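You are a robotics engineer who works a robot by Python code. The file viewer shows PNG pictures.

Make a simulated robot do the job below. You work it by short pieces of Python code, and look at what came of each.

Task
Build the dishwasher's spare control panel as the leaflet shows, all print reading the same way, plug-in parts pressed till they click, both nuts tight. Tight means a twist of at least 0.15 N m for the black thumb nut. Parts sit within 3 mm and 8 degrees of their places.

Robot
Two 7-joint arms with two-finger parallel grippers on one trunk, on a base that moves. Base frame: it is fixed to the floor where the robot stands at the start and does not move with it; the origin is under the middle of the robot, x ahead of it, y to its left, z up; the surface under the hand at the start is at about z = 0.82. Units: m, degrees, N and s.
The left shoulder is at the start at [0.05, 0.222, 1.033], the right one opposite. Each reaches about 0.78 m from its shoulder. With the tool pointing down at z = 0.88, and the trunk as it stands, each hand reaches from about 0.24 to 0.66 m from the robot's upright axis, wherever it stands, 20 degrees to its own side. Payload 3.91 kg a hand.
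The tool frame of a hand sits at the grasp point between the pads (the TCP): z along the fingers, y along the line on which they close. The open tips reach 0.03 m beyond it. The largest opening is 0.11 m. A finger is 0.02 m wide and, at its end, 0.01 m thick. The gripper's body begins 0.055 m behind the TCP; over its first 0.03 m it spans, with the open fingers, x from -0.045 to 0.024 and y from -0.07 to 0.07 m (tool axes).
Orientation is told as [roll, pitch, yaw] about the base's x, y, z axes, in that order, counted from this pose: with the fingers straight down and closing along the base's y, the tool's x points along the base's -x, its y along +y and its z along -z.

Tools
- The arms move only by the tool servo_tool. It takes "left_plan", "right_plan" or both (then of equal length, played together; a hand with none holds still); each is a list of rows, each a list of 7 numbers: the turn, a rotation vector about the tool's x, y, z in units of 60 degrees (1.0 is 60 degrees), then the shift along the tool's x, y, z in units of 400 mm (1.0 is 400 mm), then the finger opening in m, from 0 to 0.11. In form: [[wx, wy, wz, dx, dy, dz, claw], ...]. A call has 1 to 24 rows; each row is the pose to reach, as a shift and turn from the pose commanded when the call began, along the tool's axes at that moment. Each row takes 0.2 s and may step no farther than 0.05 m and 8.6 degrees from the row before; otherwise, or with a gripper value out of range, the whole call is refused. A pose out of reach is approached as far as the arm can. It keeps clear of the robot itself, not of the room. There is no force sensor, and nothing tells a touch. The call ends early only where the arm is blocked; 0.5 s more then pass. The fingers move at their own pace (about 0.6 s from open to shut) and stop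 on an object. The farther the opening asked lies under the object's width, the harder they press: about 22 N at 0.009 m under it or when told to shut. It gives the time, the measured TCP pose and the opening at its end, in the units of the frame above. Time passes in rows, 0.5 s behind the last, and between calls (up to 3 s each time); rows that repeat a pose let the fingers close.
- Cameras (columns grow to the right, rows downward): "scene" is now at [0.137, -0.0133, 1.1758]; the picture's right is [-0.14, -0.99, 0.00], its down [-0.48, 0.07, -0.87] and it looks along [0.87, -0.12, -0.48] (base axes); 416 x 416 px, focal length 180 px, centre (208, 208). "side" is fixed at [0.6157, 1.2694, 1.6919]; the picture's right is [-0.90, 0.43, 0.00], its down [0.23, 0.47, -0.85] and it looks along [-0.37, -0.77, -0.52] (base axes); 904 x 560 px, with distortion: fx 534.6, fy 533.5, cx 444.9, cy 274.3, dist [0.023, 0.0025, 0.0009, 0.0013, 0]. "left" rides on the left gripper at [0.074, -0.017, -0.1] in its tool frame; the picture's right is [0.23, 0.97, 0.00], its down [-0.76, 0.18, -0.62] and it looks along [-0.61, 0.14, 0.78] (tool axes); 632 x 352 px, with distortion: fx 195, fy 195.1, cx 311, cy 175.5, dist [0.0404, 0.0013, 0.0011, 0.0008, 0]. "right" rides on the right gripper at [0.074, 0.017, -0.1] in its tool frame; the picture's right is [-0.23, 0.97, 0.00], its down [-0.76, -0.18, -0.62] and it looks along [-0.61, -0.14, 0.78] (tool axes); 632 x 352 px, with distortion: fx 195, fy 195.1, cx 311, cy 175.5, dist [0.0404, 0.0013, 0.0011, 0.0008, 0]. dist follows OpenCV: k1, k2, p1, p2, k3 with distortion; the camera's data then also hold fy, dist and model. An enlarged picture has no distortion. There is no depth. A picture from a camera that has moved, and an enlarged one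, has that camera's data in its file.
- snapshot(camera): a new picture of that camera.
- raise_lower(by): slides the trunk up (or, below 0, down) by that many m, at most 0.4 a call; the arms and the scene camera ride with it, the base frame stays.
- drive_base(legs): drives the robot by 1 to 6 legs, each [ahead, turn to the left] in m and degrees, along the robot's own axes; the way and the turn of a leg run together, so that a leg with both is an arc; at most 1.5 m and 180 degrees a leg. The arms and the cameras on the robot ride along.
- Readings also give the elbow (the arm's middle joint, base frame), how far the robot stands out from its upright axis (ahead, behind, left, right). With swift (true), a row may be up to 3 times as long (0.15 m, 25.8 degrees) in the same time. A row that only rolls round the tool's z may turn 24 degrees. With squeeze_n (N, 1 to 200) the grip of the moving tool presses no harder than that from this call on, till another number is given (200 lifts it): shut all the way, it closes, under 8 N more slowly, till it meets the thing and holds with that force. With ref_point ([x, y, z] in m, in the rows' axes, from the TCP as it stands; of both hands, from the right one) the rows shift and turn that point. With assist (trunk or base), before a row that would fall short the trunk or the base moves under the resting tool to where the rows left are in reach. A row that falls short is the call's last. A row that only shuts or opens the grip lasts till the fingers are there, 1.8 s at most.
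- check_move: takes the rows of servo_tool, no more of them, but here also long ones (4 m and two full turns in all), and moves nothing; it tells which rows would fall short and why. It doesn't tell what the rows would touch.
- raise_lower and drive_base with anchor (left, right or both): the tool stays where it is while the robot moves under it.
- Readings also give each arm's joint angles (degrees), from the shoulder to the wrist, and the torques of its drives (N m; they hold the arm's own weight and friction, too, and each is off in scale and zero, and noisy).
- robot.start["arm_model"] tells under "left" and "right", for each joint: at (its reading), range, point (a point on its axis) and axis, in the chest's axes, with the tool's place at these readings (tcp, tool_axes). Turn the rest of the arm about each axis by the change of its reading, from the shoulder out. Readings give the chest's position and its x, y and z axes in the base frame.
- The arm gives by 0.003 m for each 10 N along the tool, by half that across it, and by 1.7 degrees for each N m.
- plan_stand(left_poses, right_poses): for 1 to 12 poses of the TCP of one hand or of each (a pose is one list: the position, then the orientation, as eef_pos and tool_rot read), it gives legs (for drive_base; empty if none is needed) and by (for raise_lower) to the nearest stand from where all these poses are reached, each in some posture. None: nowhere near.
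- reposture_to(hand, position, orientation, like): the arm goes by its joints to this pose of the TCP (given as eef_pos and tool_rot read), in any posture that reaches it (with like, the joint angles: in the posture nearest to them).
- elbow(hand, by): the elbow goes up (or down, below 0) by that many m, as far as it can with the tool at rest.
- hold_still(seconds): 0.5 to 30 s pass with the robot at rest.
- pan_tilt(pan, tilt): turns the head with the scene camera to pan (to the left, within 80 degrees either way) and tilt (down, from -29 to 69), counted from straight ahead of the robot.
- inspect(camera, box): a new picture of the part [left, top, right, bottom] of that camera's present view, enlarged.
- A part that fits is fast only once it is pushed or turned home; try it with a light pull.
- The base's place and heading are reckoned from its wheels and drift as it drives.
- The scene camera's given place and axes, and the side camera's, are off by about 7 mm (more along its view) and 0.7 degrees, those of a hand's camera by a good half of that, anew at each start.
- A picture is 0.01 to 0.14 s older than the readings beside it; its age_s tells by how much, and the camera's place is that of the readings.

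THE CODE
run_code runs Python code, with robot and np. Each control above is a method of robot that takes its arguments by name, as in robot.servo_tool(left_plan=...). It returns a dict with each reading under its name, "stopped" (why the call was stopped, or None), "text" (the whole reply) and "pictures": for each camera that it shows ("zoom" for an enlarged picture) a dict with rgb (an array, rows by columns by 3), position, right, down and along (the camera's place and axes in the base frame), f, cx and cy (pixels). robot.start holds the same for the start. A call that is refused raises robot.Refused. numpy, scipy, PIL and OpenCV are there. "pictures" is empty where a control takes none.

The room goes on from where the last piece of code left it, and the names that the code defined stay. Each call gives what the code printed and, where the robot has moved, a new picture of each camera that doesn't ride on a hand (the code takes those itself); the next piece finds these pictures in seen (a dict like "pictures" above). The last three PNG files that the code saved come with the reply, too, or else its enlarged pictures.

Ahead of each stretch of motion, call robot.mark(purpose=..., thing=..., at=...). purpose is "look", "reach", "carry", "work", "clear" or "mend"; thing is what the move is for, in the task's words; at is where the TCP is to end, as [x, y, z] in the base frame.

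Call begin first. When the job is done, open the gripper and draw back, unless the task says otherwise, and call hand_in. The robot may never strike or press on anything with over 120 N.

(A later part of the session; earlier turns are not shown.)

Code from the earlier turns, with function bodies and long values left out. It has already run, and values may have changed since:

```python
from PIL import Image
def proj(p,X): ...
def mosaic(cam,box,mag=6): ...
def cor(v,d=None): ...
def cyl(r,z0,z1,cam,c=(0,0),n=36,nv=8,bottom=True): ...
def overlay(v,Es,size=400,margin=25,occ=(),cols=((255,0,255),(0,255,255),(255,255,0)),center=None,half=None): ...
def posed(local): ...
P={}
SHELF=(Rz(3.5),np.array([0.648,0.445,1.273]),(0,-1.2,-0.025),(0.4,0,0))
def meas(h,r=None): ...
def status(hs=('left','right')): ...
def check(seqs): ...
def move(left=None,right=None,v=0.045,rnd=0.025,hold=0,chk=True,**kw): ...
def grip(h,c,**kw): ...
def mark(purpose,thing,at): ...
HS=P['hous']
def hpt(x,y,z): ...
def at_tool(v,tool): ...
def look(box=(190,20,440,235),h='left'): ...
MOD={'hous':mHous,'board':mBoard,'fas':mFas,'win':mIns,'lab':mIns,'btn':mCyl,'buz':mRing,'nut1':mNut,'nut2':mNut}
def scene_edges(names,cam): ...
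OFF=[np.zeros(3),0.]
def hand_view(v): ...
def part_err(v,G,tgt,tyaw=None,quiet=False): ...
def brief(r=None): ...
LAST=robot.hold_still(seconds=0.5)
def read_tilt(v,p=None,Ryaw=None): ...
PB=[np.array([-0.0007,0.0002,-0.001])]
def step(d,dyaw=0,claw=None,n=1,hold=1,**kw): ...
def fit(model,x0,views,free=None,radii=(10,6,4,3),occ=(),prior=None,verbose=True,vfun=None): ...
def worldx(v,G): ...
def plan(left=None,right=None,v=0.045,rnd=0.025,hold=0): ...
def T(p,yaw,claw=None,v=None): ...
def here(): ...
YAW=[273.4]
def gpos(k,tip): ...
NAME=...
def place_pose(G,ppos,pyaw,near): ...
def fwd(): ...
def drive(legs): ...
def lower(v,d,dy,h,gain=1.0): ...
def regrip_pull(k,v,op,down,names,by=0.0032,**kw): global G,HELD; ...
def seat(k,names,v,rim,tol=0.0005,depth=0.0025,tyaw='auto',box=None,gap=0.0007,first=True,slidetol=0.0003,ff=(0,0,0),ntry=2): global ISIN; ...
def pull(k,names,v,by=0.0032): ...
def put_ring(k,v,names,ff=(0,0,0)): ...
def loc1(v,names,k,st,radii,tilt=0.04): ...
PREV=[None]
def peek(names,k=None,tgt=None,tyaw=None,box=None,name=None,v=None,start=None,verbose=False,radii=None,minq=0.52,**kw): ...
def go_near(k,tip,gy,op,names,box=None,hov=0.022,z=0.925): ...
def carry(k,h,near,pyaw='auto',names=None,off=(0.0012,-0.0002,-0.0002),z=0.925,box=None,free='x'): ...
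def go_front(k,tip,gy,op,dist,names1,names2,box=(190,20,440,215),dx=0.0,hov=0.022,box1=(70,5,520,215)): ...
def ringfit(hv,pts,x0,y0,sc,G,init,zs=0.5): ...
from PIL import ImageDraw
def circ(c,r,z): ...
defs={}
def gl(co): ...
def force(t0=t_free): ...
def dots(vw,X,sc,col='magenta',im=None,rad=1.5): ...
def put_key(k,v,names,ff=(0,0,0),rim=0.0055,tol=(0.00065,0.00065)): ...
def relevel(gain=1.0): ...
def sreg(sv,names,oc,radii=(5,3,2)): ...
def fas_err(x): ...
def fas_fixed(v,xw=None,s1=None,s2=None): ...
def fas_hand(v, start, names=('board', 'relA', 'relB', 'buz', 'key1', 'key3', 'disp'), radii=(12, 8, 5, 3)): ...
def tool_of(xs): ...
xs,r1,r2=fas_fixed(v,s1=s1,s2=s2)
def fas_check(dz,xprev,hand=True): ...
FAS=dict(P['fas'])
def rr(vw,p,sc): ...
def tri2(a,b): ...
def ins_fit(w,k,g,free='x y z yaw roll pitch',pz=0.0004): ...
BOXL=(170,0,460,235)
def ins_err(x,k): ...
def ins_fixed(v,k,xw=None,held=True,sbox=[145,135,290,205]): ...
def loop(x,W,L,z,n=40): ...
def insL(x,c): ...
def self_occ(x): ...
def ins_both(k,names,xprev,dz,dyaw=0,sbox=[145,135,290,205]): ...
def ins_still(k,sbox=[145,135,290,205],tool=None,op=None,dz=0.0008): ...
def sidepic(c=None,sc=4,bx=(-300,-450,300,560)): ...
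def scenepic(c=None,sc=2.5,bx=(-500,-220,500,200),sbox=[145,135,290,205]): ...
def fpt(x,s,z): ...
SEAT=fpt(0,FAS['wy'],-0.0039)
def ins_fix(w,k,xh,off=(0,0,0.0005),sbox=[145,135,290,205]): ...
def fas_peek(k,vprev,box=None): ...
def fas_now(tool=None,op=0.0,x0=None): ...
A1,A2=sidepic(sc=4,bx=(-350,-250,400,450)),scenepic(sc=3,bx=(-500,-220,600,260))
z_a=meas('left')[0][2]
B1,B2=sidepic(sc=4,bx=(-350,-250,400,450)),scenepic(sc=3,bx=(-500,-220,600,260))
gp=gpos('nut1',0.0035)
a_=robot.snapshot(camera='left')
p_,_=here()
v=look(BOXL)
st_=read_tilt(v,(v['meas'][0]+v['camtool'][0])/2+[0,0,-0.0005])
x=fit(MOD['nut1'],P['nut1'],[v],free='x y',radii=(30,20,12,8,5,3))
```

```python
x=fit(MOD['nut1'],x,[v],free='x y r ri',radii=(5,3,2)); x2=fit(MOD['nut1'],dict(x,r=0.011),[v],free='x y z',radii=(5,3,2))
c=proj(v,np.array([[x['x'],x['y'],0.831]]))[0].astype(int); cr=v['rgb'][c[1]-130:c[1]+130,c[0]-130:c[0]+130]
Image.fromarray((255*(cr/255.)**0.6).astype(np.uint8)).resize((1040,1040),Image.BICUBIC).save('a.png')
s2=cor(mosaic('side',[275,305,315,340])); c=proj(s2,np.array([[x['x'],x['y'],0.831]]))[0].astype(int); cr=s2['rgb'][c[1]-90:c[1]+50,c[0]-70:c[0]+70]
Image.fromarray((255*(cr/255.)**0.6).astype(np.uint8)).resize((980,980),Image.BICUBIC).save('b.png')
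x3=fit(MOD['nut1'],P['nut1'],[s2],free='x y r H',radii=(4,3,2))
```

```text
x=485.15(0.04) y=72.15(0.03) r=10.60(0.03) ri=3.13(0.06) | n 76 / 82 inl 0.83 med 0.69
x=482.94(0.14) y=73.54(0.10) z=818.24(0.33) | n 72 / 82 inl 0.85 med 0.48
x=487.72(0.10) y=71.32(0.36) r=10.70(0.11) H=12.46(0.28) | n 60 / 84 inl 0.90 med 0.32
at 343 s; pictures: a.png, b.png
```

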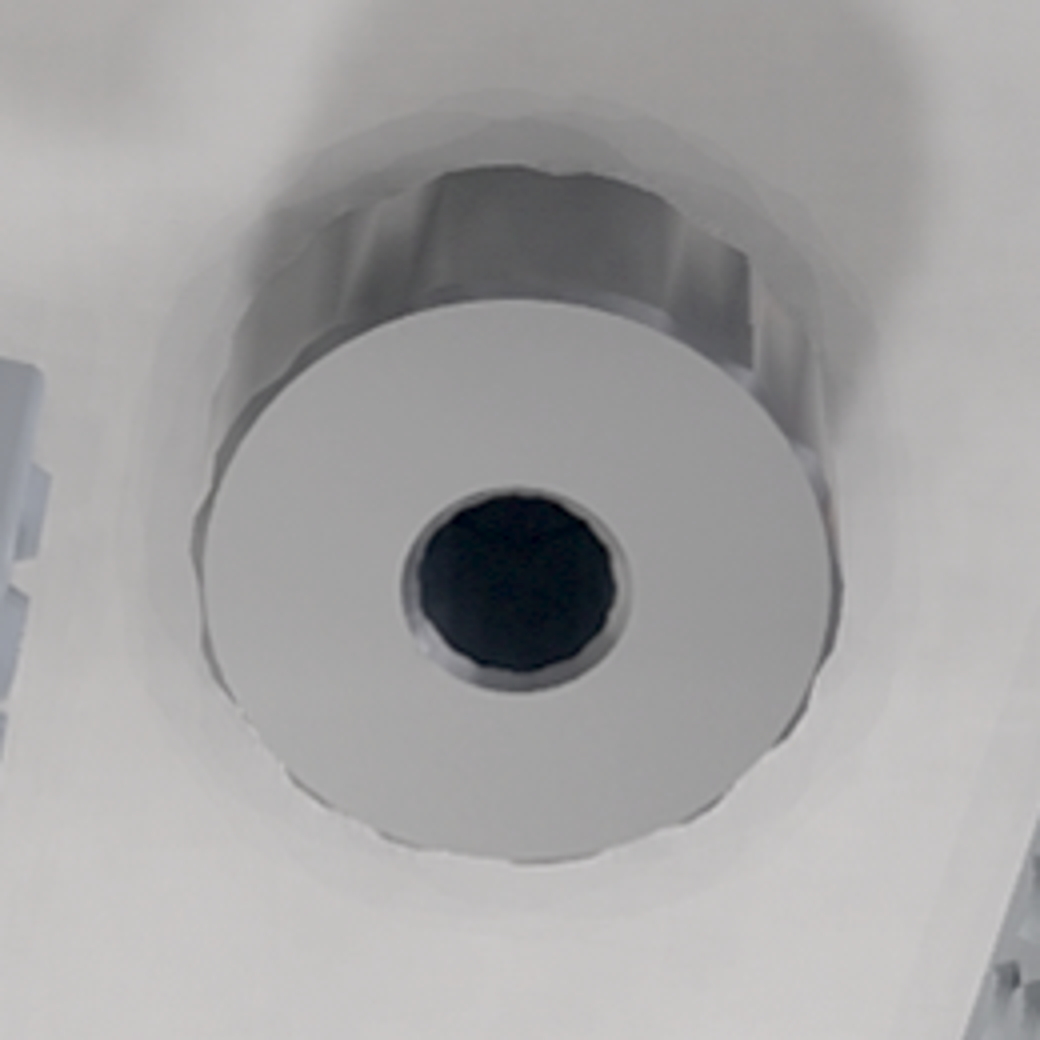

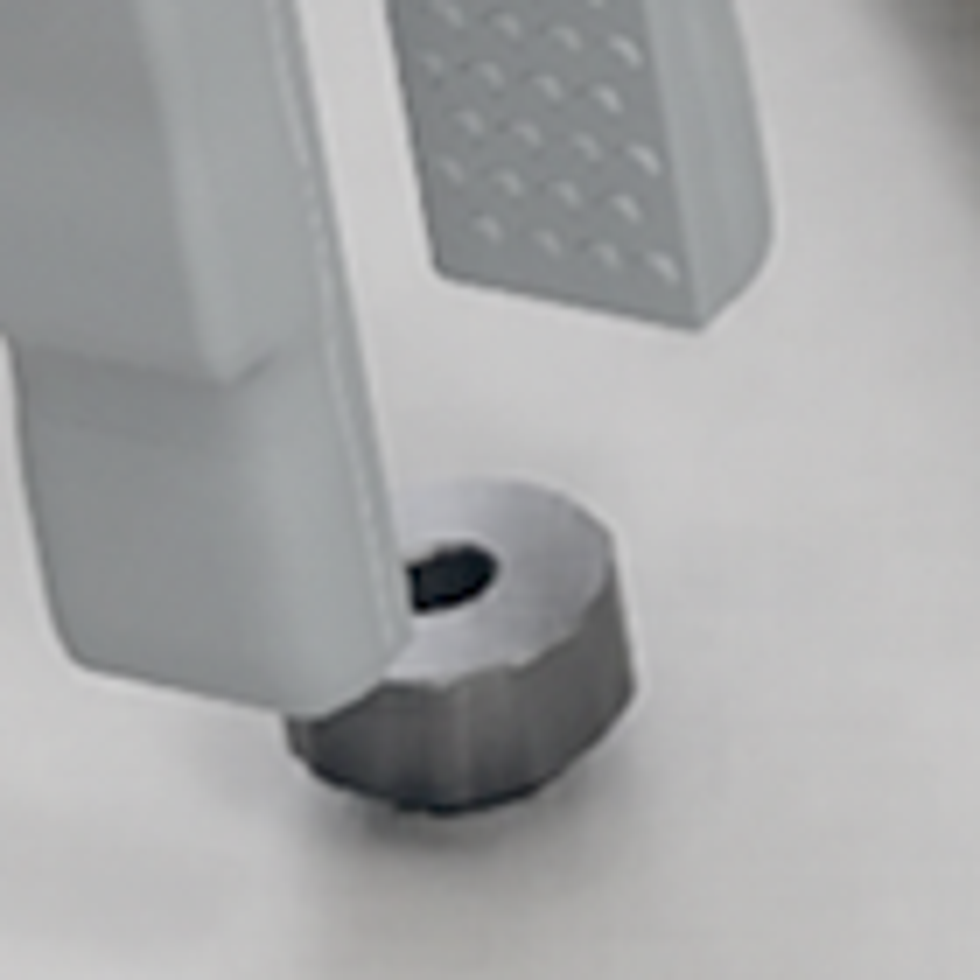

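```python
mark('reach',NAME['nut1'],gp); G=dict(x=0,y=0,z=0,yaw=0)
lower(v,np.array([-0.0004,-0.0001,0.0198]),0,0.0); grip('left',0.0); brief(); HELD={'nut1'}
w=look((220,80,400,215)); zt=(w['meas'][0][2]+w['camtool'][0][2])/2-0.0005; print('tool z',zt)
def nutT(x,c): return np.vstack([circ(x['r'],x['H'],n=48),circ(x['ri'],x['H'],n=24)])
mNutT=posed(nutT)
G=dict(P['nut1'],x=0.,y=0.,z=0.8227-zt,yaw=0.)
G=fit(MOD['nut1'],G,[hand_view(w)],free='x y',radii=(12,8,5,3))
g=fit(mNutT,dict(G,r=0.0103,ri=0.0037),[hand_view(w)],free='x y r ri',radii=(4,3,2))
Image.fromarray(overlay(hand_view(w),mNutT(g,hand_view(w)['position']),700,60)).save('c.png')
s2=cor(mosaic('side',[275,305,315,340])); c=proj(s2,np.array([[0.4878,0.0723,0.831]]))[0].astype(int); cr=s2['rgb'][c[1]-90:c[1]+50,c[0]-70:c[0]+70]
Image.fromarray((255*(cr/255.)**0.6).astype(np.uint8)).resize((700,700),Image.BICUBIC).save('b.png')
assert 0.019<LAST['left_grip_width']<0.023
STUD=hpt(0,HS['sy'],0); mark('carry',NAME['nut1'],STUD+[0,0,0.06]); OFF[:]=[np.zeros(3),0.]
p_,_=here(); move(left=[T([p_[0],p_[1],0.885],136),T([0.53,0.08,0.915],136),T([0.66,0.085,0.925],136)],rnd=0.02); brief(); status()
```

```text
err [-2.9 -0.6  0.8] rot [-0.06 -0.35  0.16] w 0.0208 tau [-1.93, 9.07, 1.21, 0.24, -0.07, -0.02, 0.01] q7 -10.0 elb z 1.3217 t 344.8
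tool z 0.8573148631751748
x=0.71(0.03) y=0.06(0.04) | n 45 / 53 inl 0.87 med 0.56
x=0.74(0.03) y=0.07(0.03) r=10.68(0.03) ri=3.85(0.03) | n 52 / 56 inl 0.90 med 0.27
err [-1.9  1.1  0.4] rot [0.21 0.08 0.16] w 0.0208 tau [0.66, 13.07, 2.96, -1.49, -0.21, -0.1, 0.09] q7 -31.1 elb z 1.3 t 346.4
left pos [0.6541 0.094  0.9249] rpy [-0.1, -0.2, 136.3] err mm [-1.9  1.1  0.4] rot [0.21 0.08 0.16] w 0.0208 elbow [0.4337, 0.1233, 1.3] q [24.8, 129.6, -65.4, 114.6, -63.8, 48.8, -31.1]
right pos [ 0.1818 -0.6927  0.4102] rpy [-0.1, 0.2, -118.4] err mm [ 0.4 -0.2  0.1] rot [ 0.22 -0.01  0.  ] w 0.0305 elbow [0.172, -0.6795, 0.8895] q [22.1, 31.7, -125.5, 39.2, -128.4, 1.7, -21.9]
t 346.4 base [0.2297, -0.2907, -28.5] chest [0.2275, -0.292, 1.1365] stopped None
at 346 s; pictures: scene, side, c.png, b.png
```

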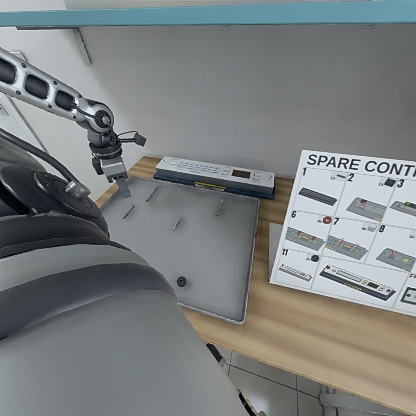

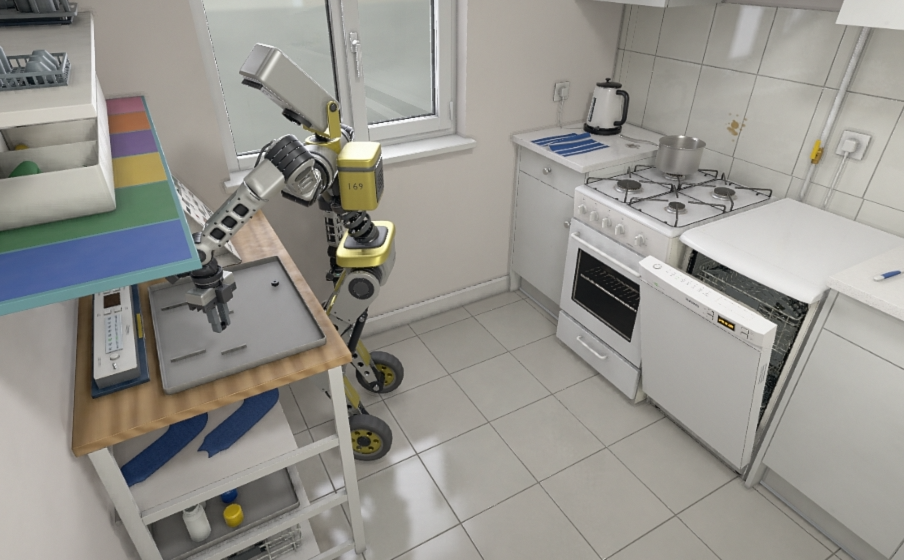

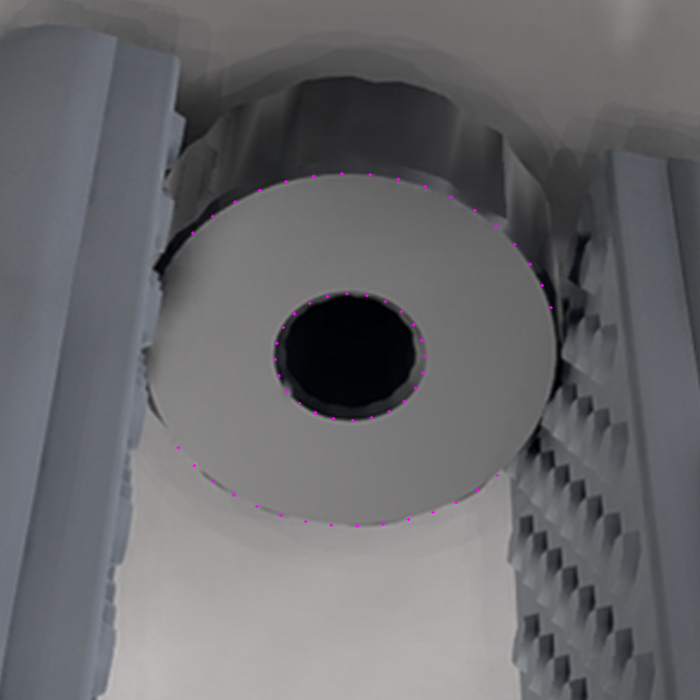

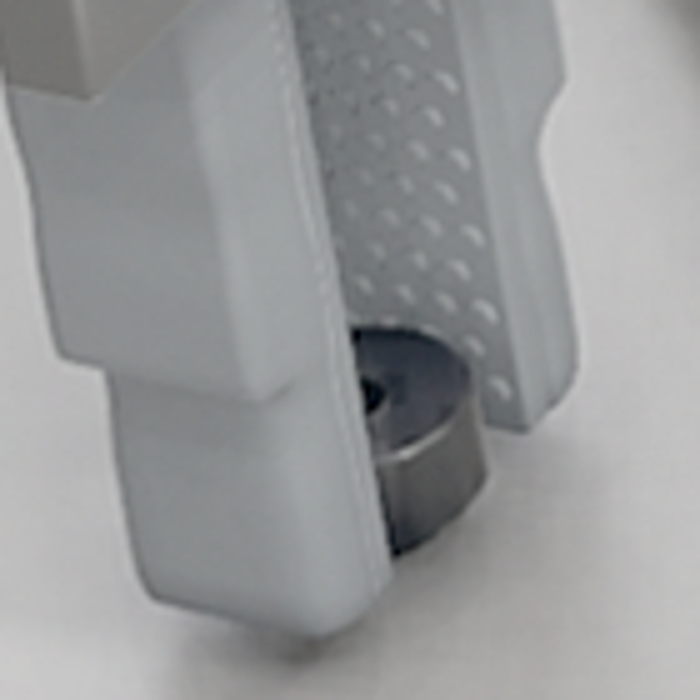

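```python
print(SHELF); m0=meas('left')
LAST=robot.elbow(hand='left',by=-0.16); print(LAST['stopped'],LAST['text'][:200]); brief(); print(meas('left')[0]-m0[0])
assert LAST['left_elbow'][2]<1.18
G=dict(G,x=0.00073,y=0.00006)
tp,ty=place_pose(G,STUD+[0,0,0.0186+0.016],None,136); print(tp)
OFF[:]=[np.array([0.0008,0.0,0.0]),0.]; mark('carry',NAME['nut1'],tp)
move(left=[T([tp[0]-0.03,tp[1],0.935],136),T(tp,136,None,0.02)],hold=1); brief(); PREV[0]=None
v=look(BOXL); g=fit(mNutT,dict(G,r=0.01068,ri=0.00385),[hand_view(v)],free='x y',radii=(4,3,2))
st_=read_tilt(v,(v['meas'][0]+v['camtool'][0])/2+[0,0,-0.0005]); v.update(at_tool(v,st_))
dots(v,scene_edges(['fas','btn','lab'],v['position'])[:,:3],0.7).save('a.png')
```

```text
(array([[ 0.9981, -0.061 ,  0.    ],
       [ 0.061 ,  0.9981,  0.    ],
       [ 0.    ,  0.    ,  1.    ]]), array([0.648, 0.445, 1.273]), (0, -1.2, -0.025), (0.4, 0, 0))
None t: 348.5
left_eef_pos: [0.6535, 0.0936, 0.9268]
left_tool_rot: [-0.4, 0.0, 136.4]
left_grip_width: 0.0208
left_joint angles: [86.2, 122.0, -91.8, 114.7, -90.5, 84.4, -22.5]
left_joint torques: [-1.05,
err [-2.5  0.7  2.3] rot [ 0.29 -0.28  0.26] w 0.0208 tau [-1.05, 0.97, 4.96, 0.21, -0.06, -0.08, 0.06] q7 -22.5 elb z 1.1438 t 348.5
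[-0.0006 -0.0004  0.0019]
[0.8959 0.098  0.932 ]
err [-0.3  2.1  2.6] rot [ 0.22 -0.21  0.26] w 0.0208 tau [6.66, 1.72, 3.48, 0.43, -0.17, -0.16, 0.09] q7 -46.3 elb z 1.1318 t 350.4
x=0.80(0.03) y=0.06(0.03) | n 54 / 56 inl 0.94 med 0.25
at 350 s; pictures: scene, side, a.png
```

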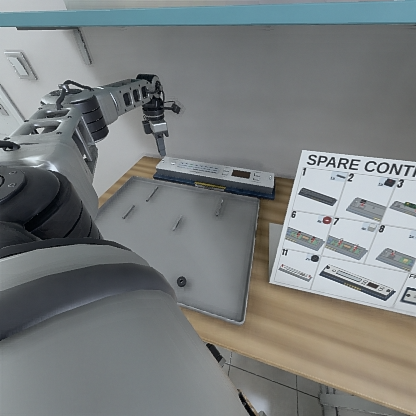

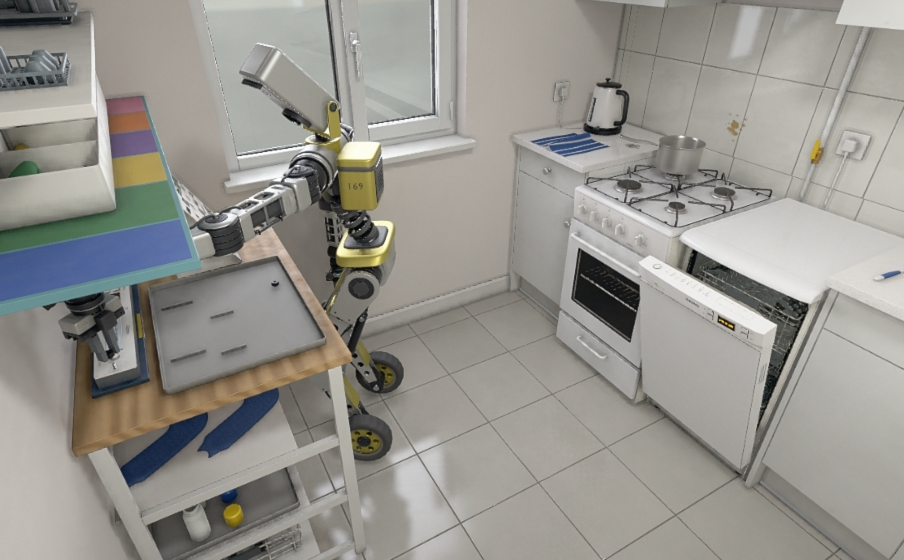

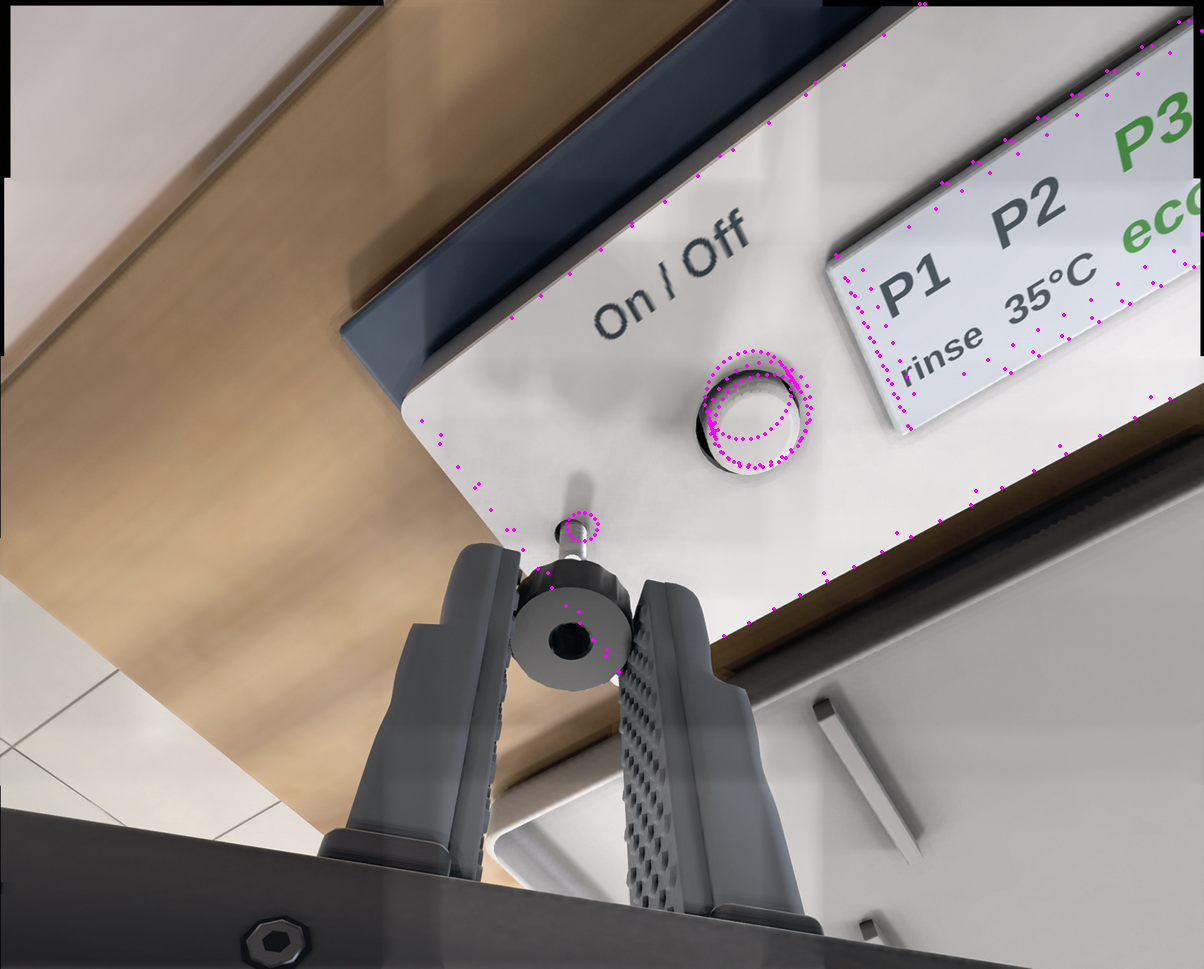

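```python
P['lab'].update(x=fpt(0,FAS['ly'],0)[0],y=fpt(0,FAS['ly'],0)[1])
v=peek(['fas','lab'],'nut1',v=v,start=(v['tool'][0]+[0,-0.0022,0],v['tool'][1]),radii=(10,6,4,3),name='a.png')
def studL(x,c): return np.vstack([cyl(x['r'],0.0,x['H']-0.001,c),circ(0.002,x['H'],n=16)])
mStud=posed(studL); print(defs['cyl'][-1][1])
S0=dict(x=STUD[0],y=STUD[1],z=FAS['z'],r=0.003,H=0.0149)
c=proj(v,np.array([STUD+[0,0,0.01]]))[0].astype(int); x0,y0=c[0]-80,c[1]-80
im=Image.fromarray(v['rgb'][y0:y0+160,x0:x0+160]).resize((1120,1120),Image.BICUBIC); dr=ImageDraw.Draw(im)
for E,col in((mStud(S0,v['position']),'magenta'),(scene_edges(['fas'],v['position']),'cyan')):
    for p in proj(v,E[:,:3]):
        p=(p+0.5-[x0,y0])*7; dr.ellipse([p[0]-2,p[1]-2,p[0]+2,p[1]+2],fill=col)
im.save('b.png')
s2=cor(mosaic('side',[75,275,165,400])); s2.update({k:r2[k] for k in('position','right','down','along')})
c=proj(s2,np.array([STUD+[0,0,0.025]]))[0]*7; im=dots(s2,mStud(S0,s2['position'])[:,:3],7,rad=1.5); dots(s2,scene_edges(['fas'],s2['position'])[:,:3],7,'cyan',im); dots(s2,MOD['nut1'](worldx(v,G),s2['position'])[:,:3],7,'yellow',im)
im.crop((c[0]-450,c[1]-500,c[0]+450,c[1]+500)).save('c.png'); part_err(v,G,STUD+[0,0,0.0186])
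```

```text
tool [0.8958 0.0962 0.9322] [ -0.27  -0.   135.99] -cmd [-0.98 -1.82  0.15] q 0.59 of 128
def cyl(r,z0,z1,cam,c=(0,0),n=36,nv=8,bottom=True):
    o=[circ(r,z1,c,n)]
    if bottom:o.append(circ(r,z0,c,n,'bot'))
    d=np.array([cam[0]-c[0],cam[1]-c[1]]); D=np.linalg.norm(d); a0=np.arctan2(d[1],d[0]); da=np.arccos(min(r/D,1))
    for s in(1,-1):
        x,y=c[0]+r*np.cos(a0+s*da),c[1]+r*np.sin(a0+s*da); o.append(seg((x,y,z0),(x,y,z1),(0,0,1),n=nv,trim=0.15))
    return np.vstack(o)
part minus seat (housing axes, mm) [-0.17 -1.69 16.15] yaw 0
at 350 s; pictures: a.png, b.png, c.png
```

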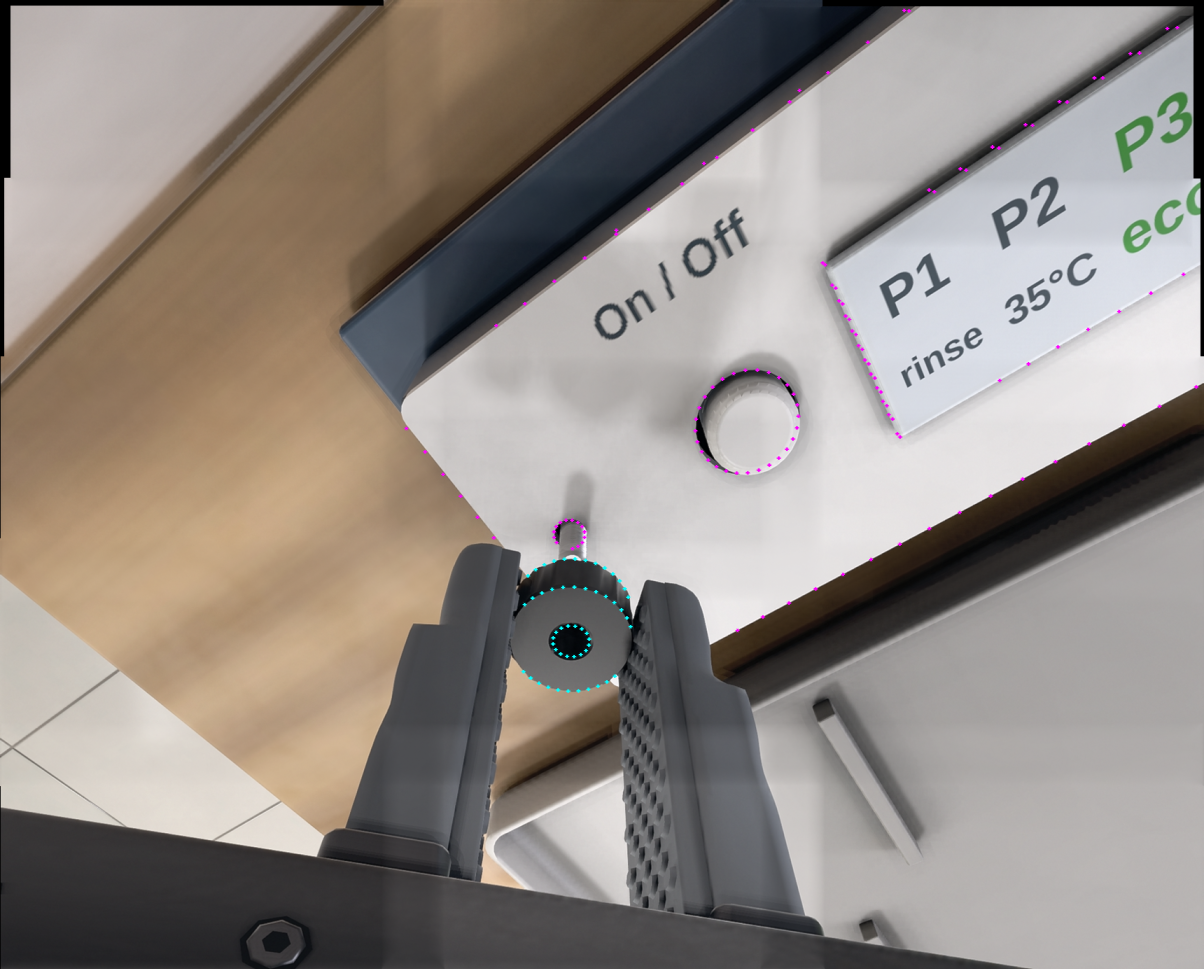

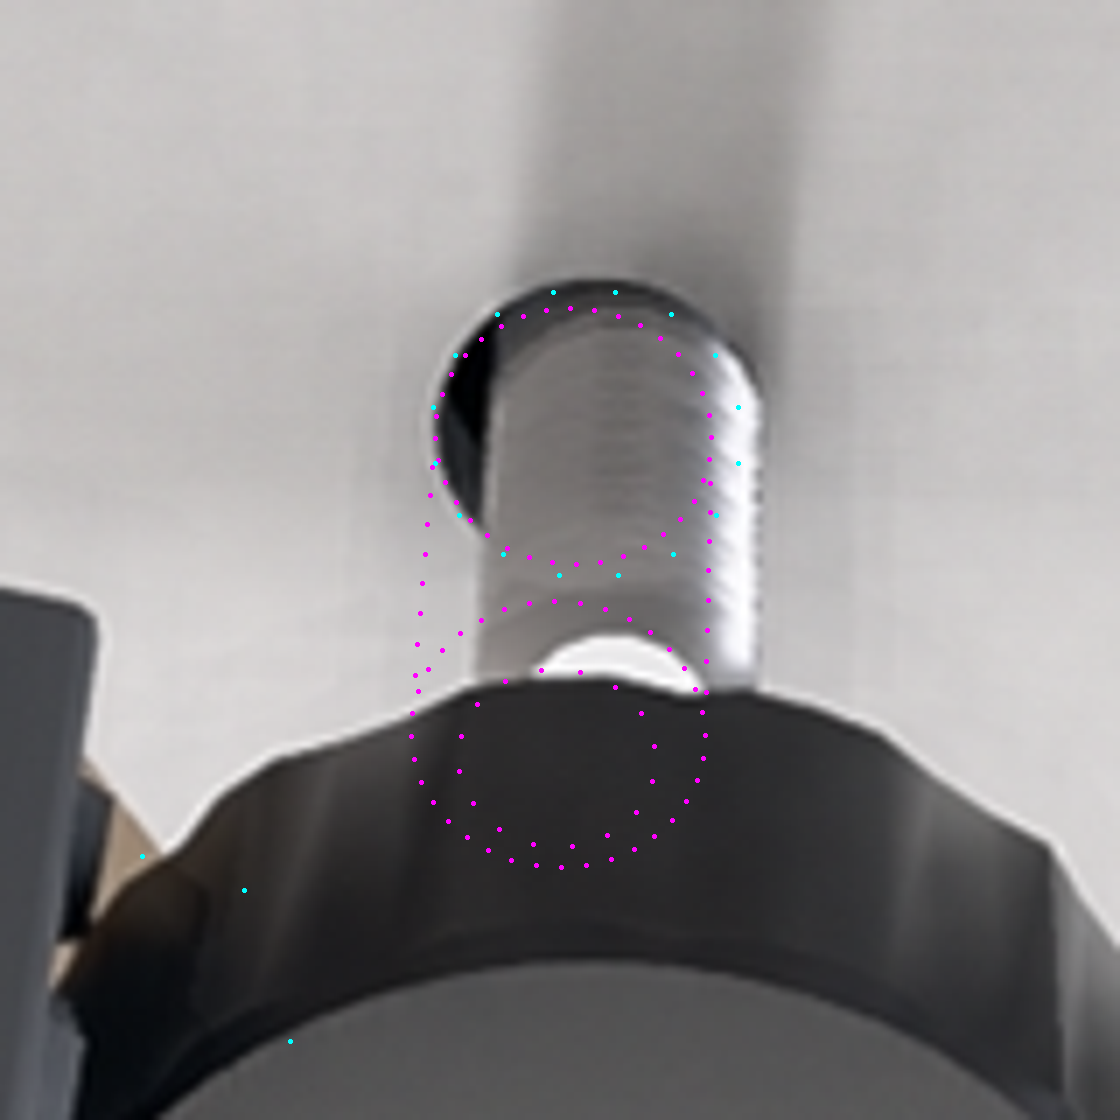

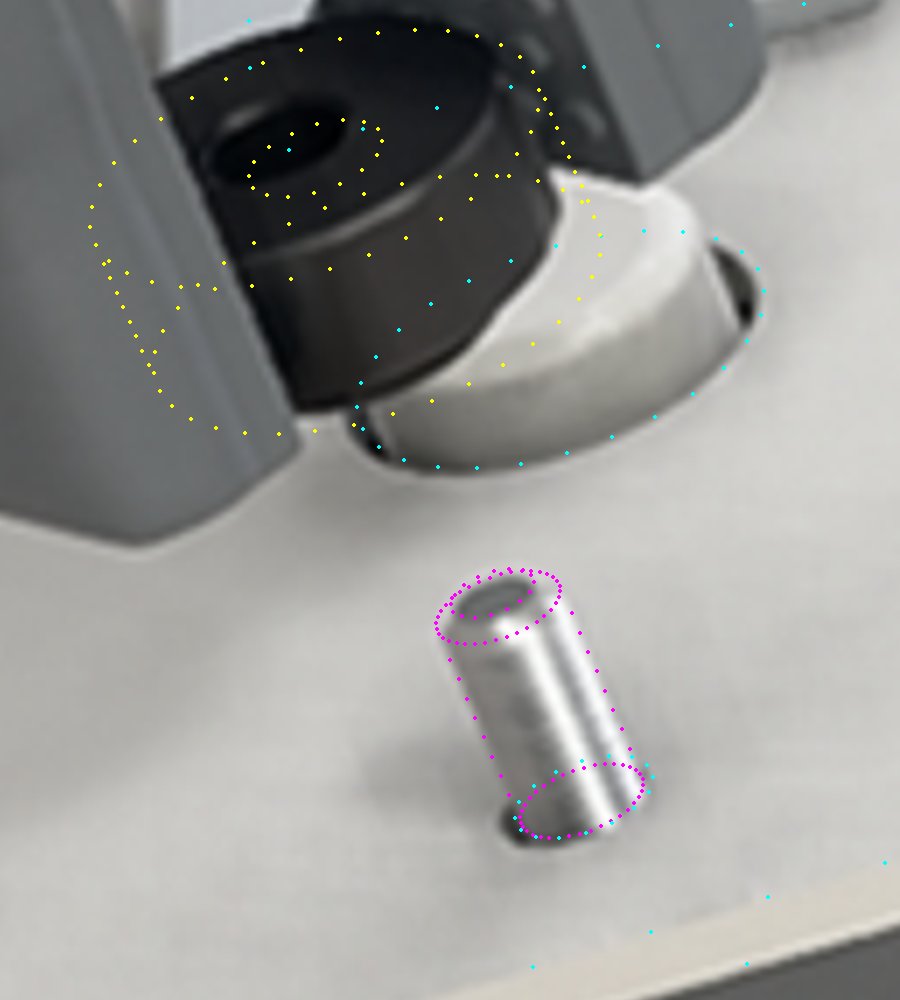

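```python
import inspect as _ins
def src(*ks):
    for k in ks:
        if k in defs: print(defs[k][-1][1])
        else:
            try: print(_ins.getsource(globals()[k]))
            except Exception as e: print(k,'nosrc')
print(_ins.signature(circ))
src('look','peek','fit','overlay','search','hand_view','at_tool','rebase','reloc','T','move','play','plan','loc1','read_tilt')
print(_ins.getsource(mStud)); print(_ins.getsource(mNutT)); print(S0,FAS,HS,G,P['nut1'],P['nut2'])
```

```text
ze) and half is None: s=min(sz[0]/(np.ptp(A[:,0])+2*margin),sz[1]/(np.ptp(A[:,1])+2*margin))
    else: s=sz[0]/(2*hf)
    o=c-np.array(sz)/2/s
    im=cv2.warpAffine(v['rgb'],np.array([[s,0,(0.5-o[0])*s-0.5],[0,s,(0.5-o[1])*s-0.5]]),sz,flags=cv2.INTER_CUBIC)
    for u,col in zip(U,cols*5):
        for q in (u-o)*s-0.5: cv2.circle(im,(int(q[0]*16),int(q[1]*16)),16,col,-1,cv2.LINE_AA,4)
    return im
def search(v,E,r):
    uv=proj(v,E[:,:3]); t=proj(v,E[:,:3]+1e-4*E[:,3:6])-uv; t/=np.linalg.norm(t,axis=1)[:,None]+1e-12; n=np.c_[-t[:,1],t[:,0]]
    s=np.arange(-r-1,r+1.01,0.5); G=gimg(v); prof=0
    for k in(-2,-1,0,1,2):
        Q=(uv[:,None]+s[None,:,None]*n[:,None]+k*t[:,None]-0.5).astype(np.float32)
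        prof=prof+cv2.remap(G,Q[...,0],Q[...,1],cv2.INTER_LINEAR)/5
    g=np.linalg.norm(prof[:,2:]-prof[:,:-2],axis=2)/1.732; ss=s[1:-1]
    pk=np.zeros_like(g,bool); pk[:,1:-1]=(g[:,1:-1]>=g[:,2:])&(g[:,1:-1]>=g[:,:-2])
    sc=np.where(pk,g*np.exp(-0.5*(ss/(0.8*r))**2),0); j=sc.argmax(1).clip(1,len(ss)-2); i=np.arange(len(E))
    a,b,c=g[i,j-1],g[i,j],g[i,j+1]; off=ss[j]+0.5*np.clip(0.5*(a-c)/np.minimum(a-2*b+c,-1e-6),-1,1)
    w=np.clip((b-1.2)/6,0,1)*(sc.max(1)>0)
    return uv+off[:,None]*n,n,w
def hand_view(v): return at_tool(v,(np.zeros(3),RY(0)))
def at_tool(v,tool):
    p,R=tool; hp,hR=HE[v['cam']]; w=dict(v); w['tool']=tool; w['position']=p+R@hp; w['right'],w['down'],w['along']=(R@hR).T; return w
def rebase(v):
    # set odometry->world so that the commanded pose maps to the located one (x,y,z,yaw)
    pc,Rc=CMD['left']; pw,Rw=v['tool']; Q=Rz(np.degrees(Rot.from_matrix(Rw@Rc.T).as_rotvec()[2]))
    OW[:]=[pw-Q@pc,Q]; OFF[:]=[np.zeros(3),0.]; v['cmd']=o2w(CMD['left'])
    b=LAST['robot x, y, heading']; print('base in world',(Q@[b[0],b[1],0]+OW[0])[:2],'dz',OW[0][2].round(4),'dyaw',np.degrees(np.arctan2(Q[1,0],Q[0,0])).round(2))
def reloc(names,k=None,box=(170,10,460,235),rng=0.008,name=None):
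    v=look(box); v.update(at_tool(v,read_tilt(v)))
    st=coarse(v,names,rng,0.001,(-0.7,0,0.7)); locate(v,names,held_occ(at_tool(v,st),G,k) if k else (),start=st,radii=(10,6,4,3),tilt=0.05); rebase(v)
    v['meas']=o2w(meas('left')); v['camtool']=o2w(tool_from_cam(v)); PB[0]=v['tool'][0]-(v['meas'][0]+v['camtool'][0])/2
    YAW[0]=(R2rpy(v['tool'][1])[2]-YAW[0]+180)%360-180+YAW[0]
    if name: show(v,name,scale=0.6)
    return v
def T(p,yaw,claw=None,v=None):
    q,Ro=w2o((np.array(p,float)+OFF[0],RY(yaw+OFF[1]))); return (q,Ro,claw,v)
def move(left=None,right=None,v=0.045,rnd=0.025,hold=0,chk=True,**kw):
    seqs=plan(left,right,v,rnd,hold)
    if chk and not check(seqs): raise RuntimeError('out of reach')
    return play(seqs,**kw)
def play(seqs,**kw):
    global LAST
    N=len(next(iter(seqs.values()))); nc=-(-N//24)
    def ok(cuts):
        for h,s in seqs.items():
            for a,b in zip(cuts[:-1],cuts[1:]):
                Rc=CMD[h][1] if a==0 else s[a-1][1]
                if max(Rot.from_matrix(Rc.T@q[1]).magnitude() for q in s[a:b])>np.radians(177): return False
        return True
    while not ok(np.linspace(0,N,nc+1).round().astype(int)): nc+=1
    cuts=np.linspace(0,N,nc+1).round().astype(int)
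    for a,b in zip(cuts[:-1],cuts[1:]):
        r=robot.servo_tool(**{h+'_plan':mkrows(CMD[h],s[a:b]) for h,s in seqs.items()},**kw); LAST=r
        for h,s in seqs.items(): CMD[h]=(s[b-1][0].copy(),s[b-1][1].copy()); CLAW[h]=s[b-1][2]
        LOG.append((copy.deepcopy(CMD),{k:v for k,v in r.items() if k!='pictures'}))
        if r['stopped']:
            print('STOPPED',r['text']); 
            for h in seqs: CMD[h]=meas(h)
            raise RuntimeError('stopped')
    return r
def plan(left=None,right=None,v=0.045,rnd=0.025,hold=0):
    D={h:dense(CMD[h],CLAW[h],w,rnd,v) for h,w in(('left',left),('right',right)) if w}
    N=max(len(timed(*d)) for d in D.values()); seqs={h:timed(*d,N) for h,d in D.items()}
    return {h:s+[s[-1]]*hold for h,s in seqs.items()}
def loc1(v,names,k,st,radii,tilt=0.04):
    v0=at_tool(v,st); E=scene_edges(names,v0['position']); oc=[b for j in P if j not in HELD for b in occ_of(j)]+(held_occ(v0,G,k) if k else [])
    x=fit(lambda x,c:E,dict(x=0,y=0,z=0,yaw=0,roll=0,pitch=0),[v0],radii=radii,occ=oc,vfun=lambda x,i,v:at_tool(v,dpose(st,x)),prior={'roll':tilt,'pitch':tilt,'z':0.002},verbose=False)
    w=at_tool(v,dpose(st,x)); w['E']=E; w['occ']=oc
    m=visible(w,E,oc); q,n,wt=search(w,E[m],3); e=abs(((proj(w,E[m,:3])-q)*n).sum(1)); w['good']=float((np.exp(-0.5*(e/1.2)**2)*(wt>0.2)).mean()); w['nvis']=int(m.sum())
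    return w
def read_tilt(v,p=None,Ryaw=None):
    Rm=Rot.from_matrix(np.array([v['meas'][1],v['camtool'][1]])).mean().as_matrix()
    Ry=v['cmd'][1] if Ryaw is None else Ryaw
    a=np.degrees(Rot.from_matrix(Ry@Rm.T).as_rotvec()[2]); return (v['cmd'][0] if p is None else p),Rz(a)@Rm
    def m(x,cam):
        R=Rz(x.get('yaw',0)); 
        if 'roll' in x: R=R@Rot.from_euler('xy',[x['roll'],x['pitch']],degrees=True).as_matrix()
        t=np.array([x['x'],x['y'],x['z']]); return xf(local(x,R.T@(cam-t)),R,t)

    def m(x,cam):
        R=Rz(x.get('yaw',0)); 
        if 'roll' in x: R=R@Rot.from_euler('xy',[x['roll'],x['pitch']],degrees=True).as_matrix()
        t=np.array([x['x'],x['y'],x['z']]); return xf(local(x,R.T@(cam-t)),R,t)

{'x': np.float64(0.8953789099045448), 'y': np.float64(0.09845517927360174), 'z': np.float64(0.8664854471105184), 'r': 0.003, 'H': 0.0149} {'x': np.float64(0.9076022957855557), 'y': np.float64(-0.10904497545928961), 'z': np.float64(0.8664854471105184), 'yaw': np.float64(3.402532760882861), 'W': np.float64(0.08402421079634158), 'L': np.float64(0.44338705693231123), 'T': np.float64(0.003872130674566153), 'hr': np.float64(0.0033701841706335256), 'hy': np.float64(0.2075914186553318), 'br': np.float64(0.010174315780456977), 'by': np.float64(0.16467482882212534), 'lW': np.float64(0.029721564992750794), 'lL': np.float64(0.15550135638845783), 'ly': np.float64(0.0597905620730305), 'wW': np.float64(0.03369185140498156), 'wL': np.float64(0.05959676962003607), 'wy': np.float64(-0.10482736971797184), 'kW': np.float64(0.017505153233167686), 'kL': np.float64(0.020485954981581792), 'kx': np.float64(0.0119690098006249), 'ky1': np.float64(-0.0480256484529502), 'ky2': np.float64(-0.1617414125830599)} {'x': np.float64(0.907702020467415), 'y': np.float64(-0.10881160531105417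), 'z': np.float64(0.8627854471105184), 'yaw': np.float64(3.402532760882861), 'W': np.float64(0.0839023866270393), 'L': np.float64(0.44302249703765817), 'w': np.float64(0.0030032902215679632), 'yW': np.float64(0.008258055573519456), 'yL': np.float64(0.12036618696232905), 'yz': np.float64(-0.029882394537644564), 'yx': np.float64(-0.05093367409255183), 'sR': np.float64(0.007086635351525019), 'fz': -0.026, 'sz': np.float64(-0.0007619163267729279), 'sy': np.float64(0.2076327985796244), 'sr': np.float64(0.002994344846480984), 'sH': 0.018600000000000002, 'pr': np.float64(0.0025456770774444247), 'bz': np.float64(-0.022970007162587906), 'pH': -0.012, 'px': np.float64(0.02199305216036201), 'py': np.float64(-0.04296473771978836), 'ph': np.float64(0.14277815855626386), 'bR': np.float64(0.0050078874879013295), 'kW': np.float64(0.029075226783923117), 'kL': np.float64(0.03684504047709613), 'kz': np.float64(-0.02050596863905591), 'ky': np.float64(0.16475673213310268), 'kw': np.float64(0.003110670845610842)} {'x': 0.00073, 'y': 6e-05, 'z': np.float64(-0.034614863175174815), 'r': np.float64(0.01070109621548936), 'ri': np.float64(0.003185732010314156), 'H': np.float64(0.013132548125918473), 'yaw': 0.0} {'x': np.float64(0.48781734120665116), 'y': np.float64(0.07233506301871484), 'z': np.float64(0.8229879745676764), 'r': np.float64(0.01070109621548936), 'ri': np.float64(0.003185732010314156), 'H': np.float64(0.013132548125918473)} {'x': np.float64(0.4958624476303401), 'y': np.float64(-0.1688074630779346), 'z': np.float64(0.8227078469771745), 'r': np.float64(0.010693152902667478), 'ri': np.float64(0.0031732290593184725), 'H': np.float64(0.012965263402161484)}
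at 350 s; pictures: none, as the robot has not moved
```

```python
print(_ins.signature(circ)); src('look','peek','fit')
vv=look((230,20,420,200)); print(vv['rgb'].shape)
Image.fromarray(vv['rgb']).save('a.png')
Image.fromarray(sidepic(STUD+[0,0,0.025],sc=4,bx=(-350,-400,350,400))).save('b.png')
Image.fromarray(scenepic(STUD+[0,0,0.025],sc=4,bx=(-350,-350,350,350),sbox=[110,120,180,190])).save('c.png')
status(('left',))
```

```text
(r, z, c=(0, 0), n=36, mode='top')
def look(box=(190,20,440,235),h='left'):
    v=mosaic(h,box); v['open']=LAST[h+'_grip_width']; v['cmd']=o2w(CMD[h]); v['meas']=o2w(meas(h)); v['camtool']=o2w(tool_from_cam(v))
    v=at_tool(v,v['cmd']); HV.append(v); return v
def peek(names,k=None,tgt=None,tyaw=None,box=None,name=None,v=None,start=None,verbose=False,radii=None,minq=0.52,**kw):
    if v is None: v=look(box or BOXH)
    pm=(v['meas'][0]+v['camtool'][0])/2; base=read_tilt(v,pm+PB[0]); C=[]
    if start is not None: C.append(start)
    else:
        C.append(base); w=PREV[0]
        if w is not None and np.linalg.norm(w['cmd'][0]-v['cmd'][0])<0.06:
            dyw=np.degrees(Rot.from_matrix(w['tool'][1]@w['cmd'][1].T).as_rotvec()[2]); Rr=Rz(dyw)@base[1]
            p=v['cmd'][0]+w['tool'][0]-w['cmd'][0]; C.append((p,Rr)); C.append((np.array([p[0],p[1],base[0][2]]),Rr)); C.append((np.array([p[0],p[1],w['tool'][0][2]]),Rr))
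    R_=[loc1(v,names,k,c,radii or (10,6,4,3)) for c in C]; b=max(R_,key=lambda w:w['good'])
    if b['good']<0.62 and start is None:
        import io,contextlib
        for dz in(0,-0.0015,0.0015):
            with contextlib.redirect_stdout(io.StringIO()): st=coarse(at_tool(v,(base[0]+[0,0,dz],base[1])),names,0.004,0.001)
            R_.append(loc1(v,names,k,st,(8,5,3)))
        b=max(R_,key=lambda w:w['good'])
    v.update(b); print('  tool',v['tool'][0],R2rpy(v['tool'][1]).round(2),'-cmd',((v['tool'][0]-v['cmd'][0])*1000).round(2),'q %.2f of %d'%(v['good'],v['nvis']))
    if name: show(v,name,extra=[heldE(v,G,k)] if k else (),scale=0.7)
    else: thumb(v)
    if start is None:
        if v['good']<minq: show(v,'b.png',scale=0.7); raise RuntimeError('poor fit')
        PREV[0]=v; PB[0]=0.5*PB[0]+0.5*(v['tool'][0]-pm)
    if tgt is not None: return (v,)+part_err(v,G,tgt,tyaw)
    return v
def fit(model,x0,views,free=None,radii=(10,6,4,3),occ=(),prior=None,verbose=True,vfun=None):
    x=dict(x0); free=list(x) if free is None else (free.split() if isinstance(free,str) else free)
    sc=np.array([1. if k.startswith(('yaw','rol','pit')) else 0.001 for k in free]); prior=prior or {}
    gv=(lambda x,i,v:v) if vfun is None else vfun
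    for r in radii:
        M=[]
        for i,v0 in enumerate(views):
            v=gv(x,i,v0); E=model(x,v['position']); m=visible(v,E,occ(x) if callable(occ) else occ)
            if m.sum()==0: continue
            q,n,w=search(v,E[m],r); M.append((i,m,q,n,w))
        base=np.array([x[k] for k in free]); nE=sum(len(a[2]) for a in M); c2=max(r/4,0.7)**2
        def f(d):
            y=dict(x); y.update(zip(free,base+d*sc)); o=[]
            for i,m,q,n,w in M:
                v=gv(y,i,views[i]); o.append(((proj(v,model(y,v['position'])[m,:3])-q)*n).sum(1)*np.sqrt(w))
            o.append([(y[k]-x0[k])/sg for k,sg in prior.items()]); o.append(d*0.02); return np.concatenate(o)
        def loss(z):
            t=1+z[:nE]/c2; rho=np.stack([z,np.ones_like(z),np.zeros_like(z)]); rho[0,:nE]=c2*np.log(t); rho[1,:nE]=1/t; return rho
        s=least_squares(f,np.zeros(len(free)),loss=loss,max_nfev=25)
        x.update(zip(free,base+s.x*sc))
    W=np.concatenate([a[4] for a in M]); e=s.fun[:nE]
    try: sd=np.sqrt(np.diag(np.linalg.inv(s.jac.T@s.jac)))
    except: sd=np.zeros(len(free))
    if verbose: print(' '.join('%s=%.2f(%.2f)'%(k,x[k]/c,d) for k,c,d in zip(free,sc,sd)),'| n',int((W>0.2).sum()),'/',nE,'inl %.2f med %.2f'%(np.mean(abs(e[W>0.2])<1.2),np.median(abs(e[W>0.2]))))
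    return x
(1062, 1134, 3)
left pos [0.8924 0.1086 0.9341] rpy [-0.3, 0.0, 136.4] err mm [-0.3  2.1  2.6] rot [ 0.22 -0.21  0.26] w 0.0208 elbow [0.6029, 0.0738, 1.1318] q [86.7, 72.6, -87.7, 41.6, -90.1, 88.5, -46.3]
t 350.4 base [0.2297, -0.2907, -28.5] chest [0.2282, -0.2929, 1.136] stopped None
at 350 s; pictures: a.png, b.png, c.png
```

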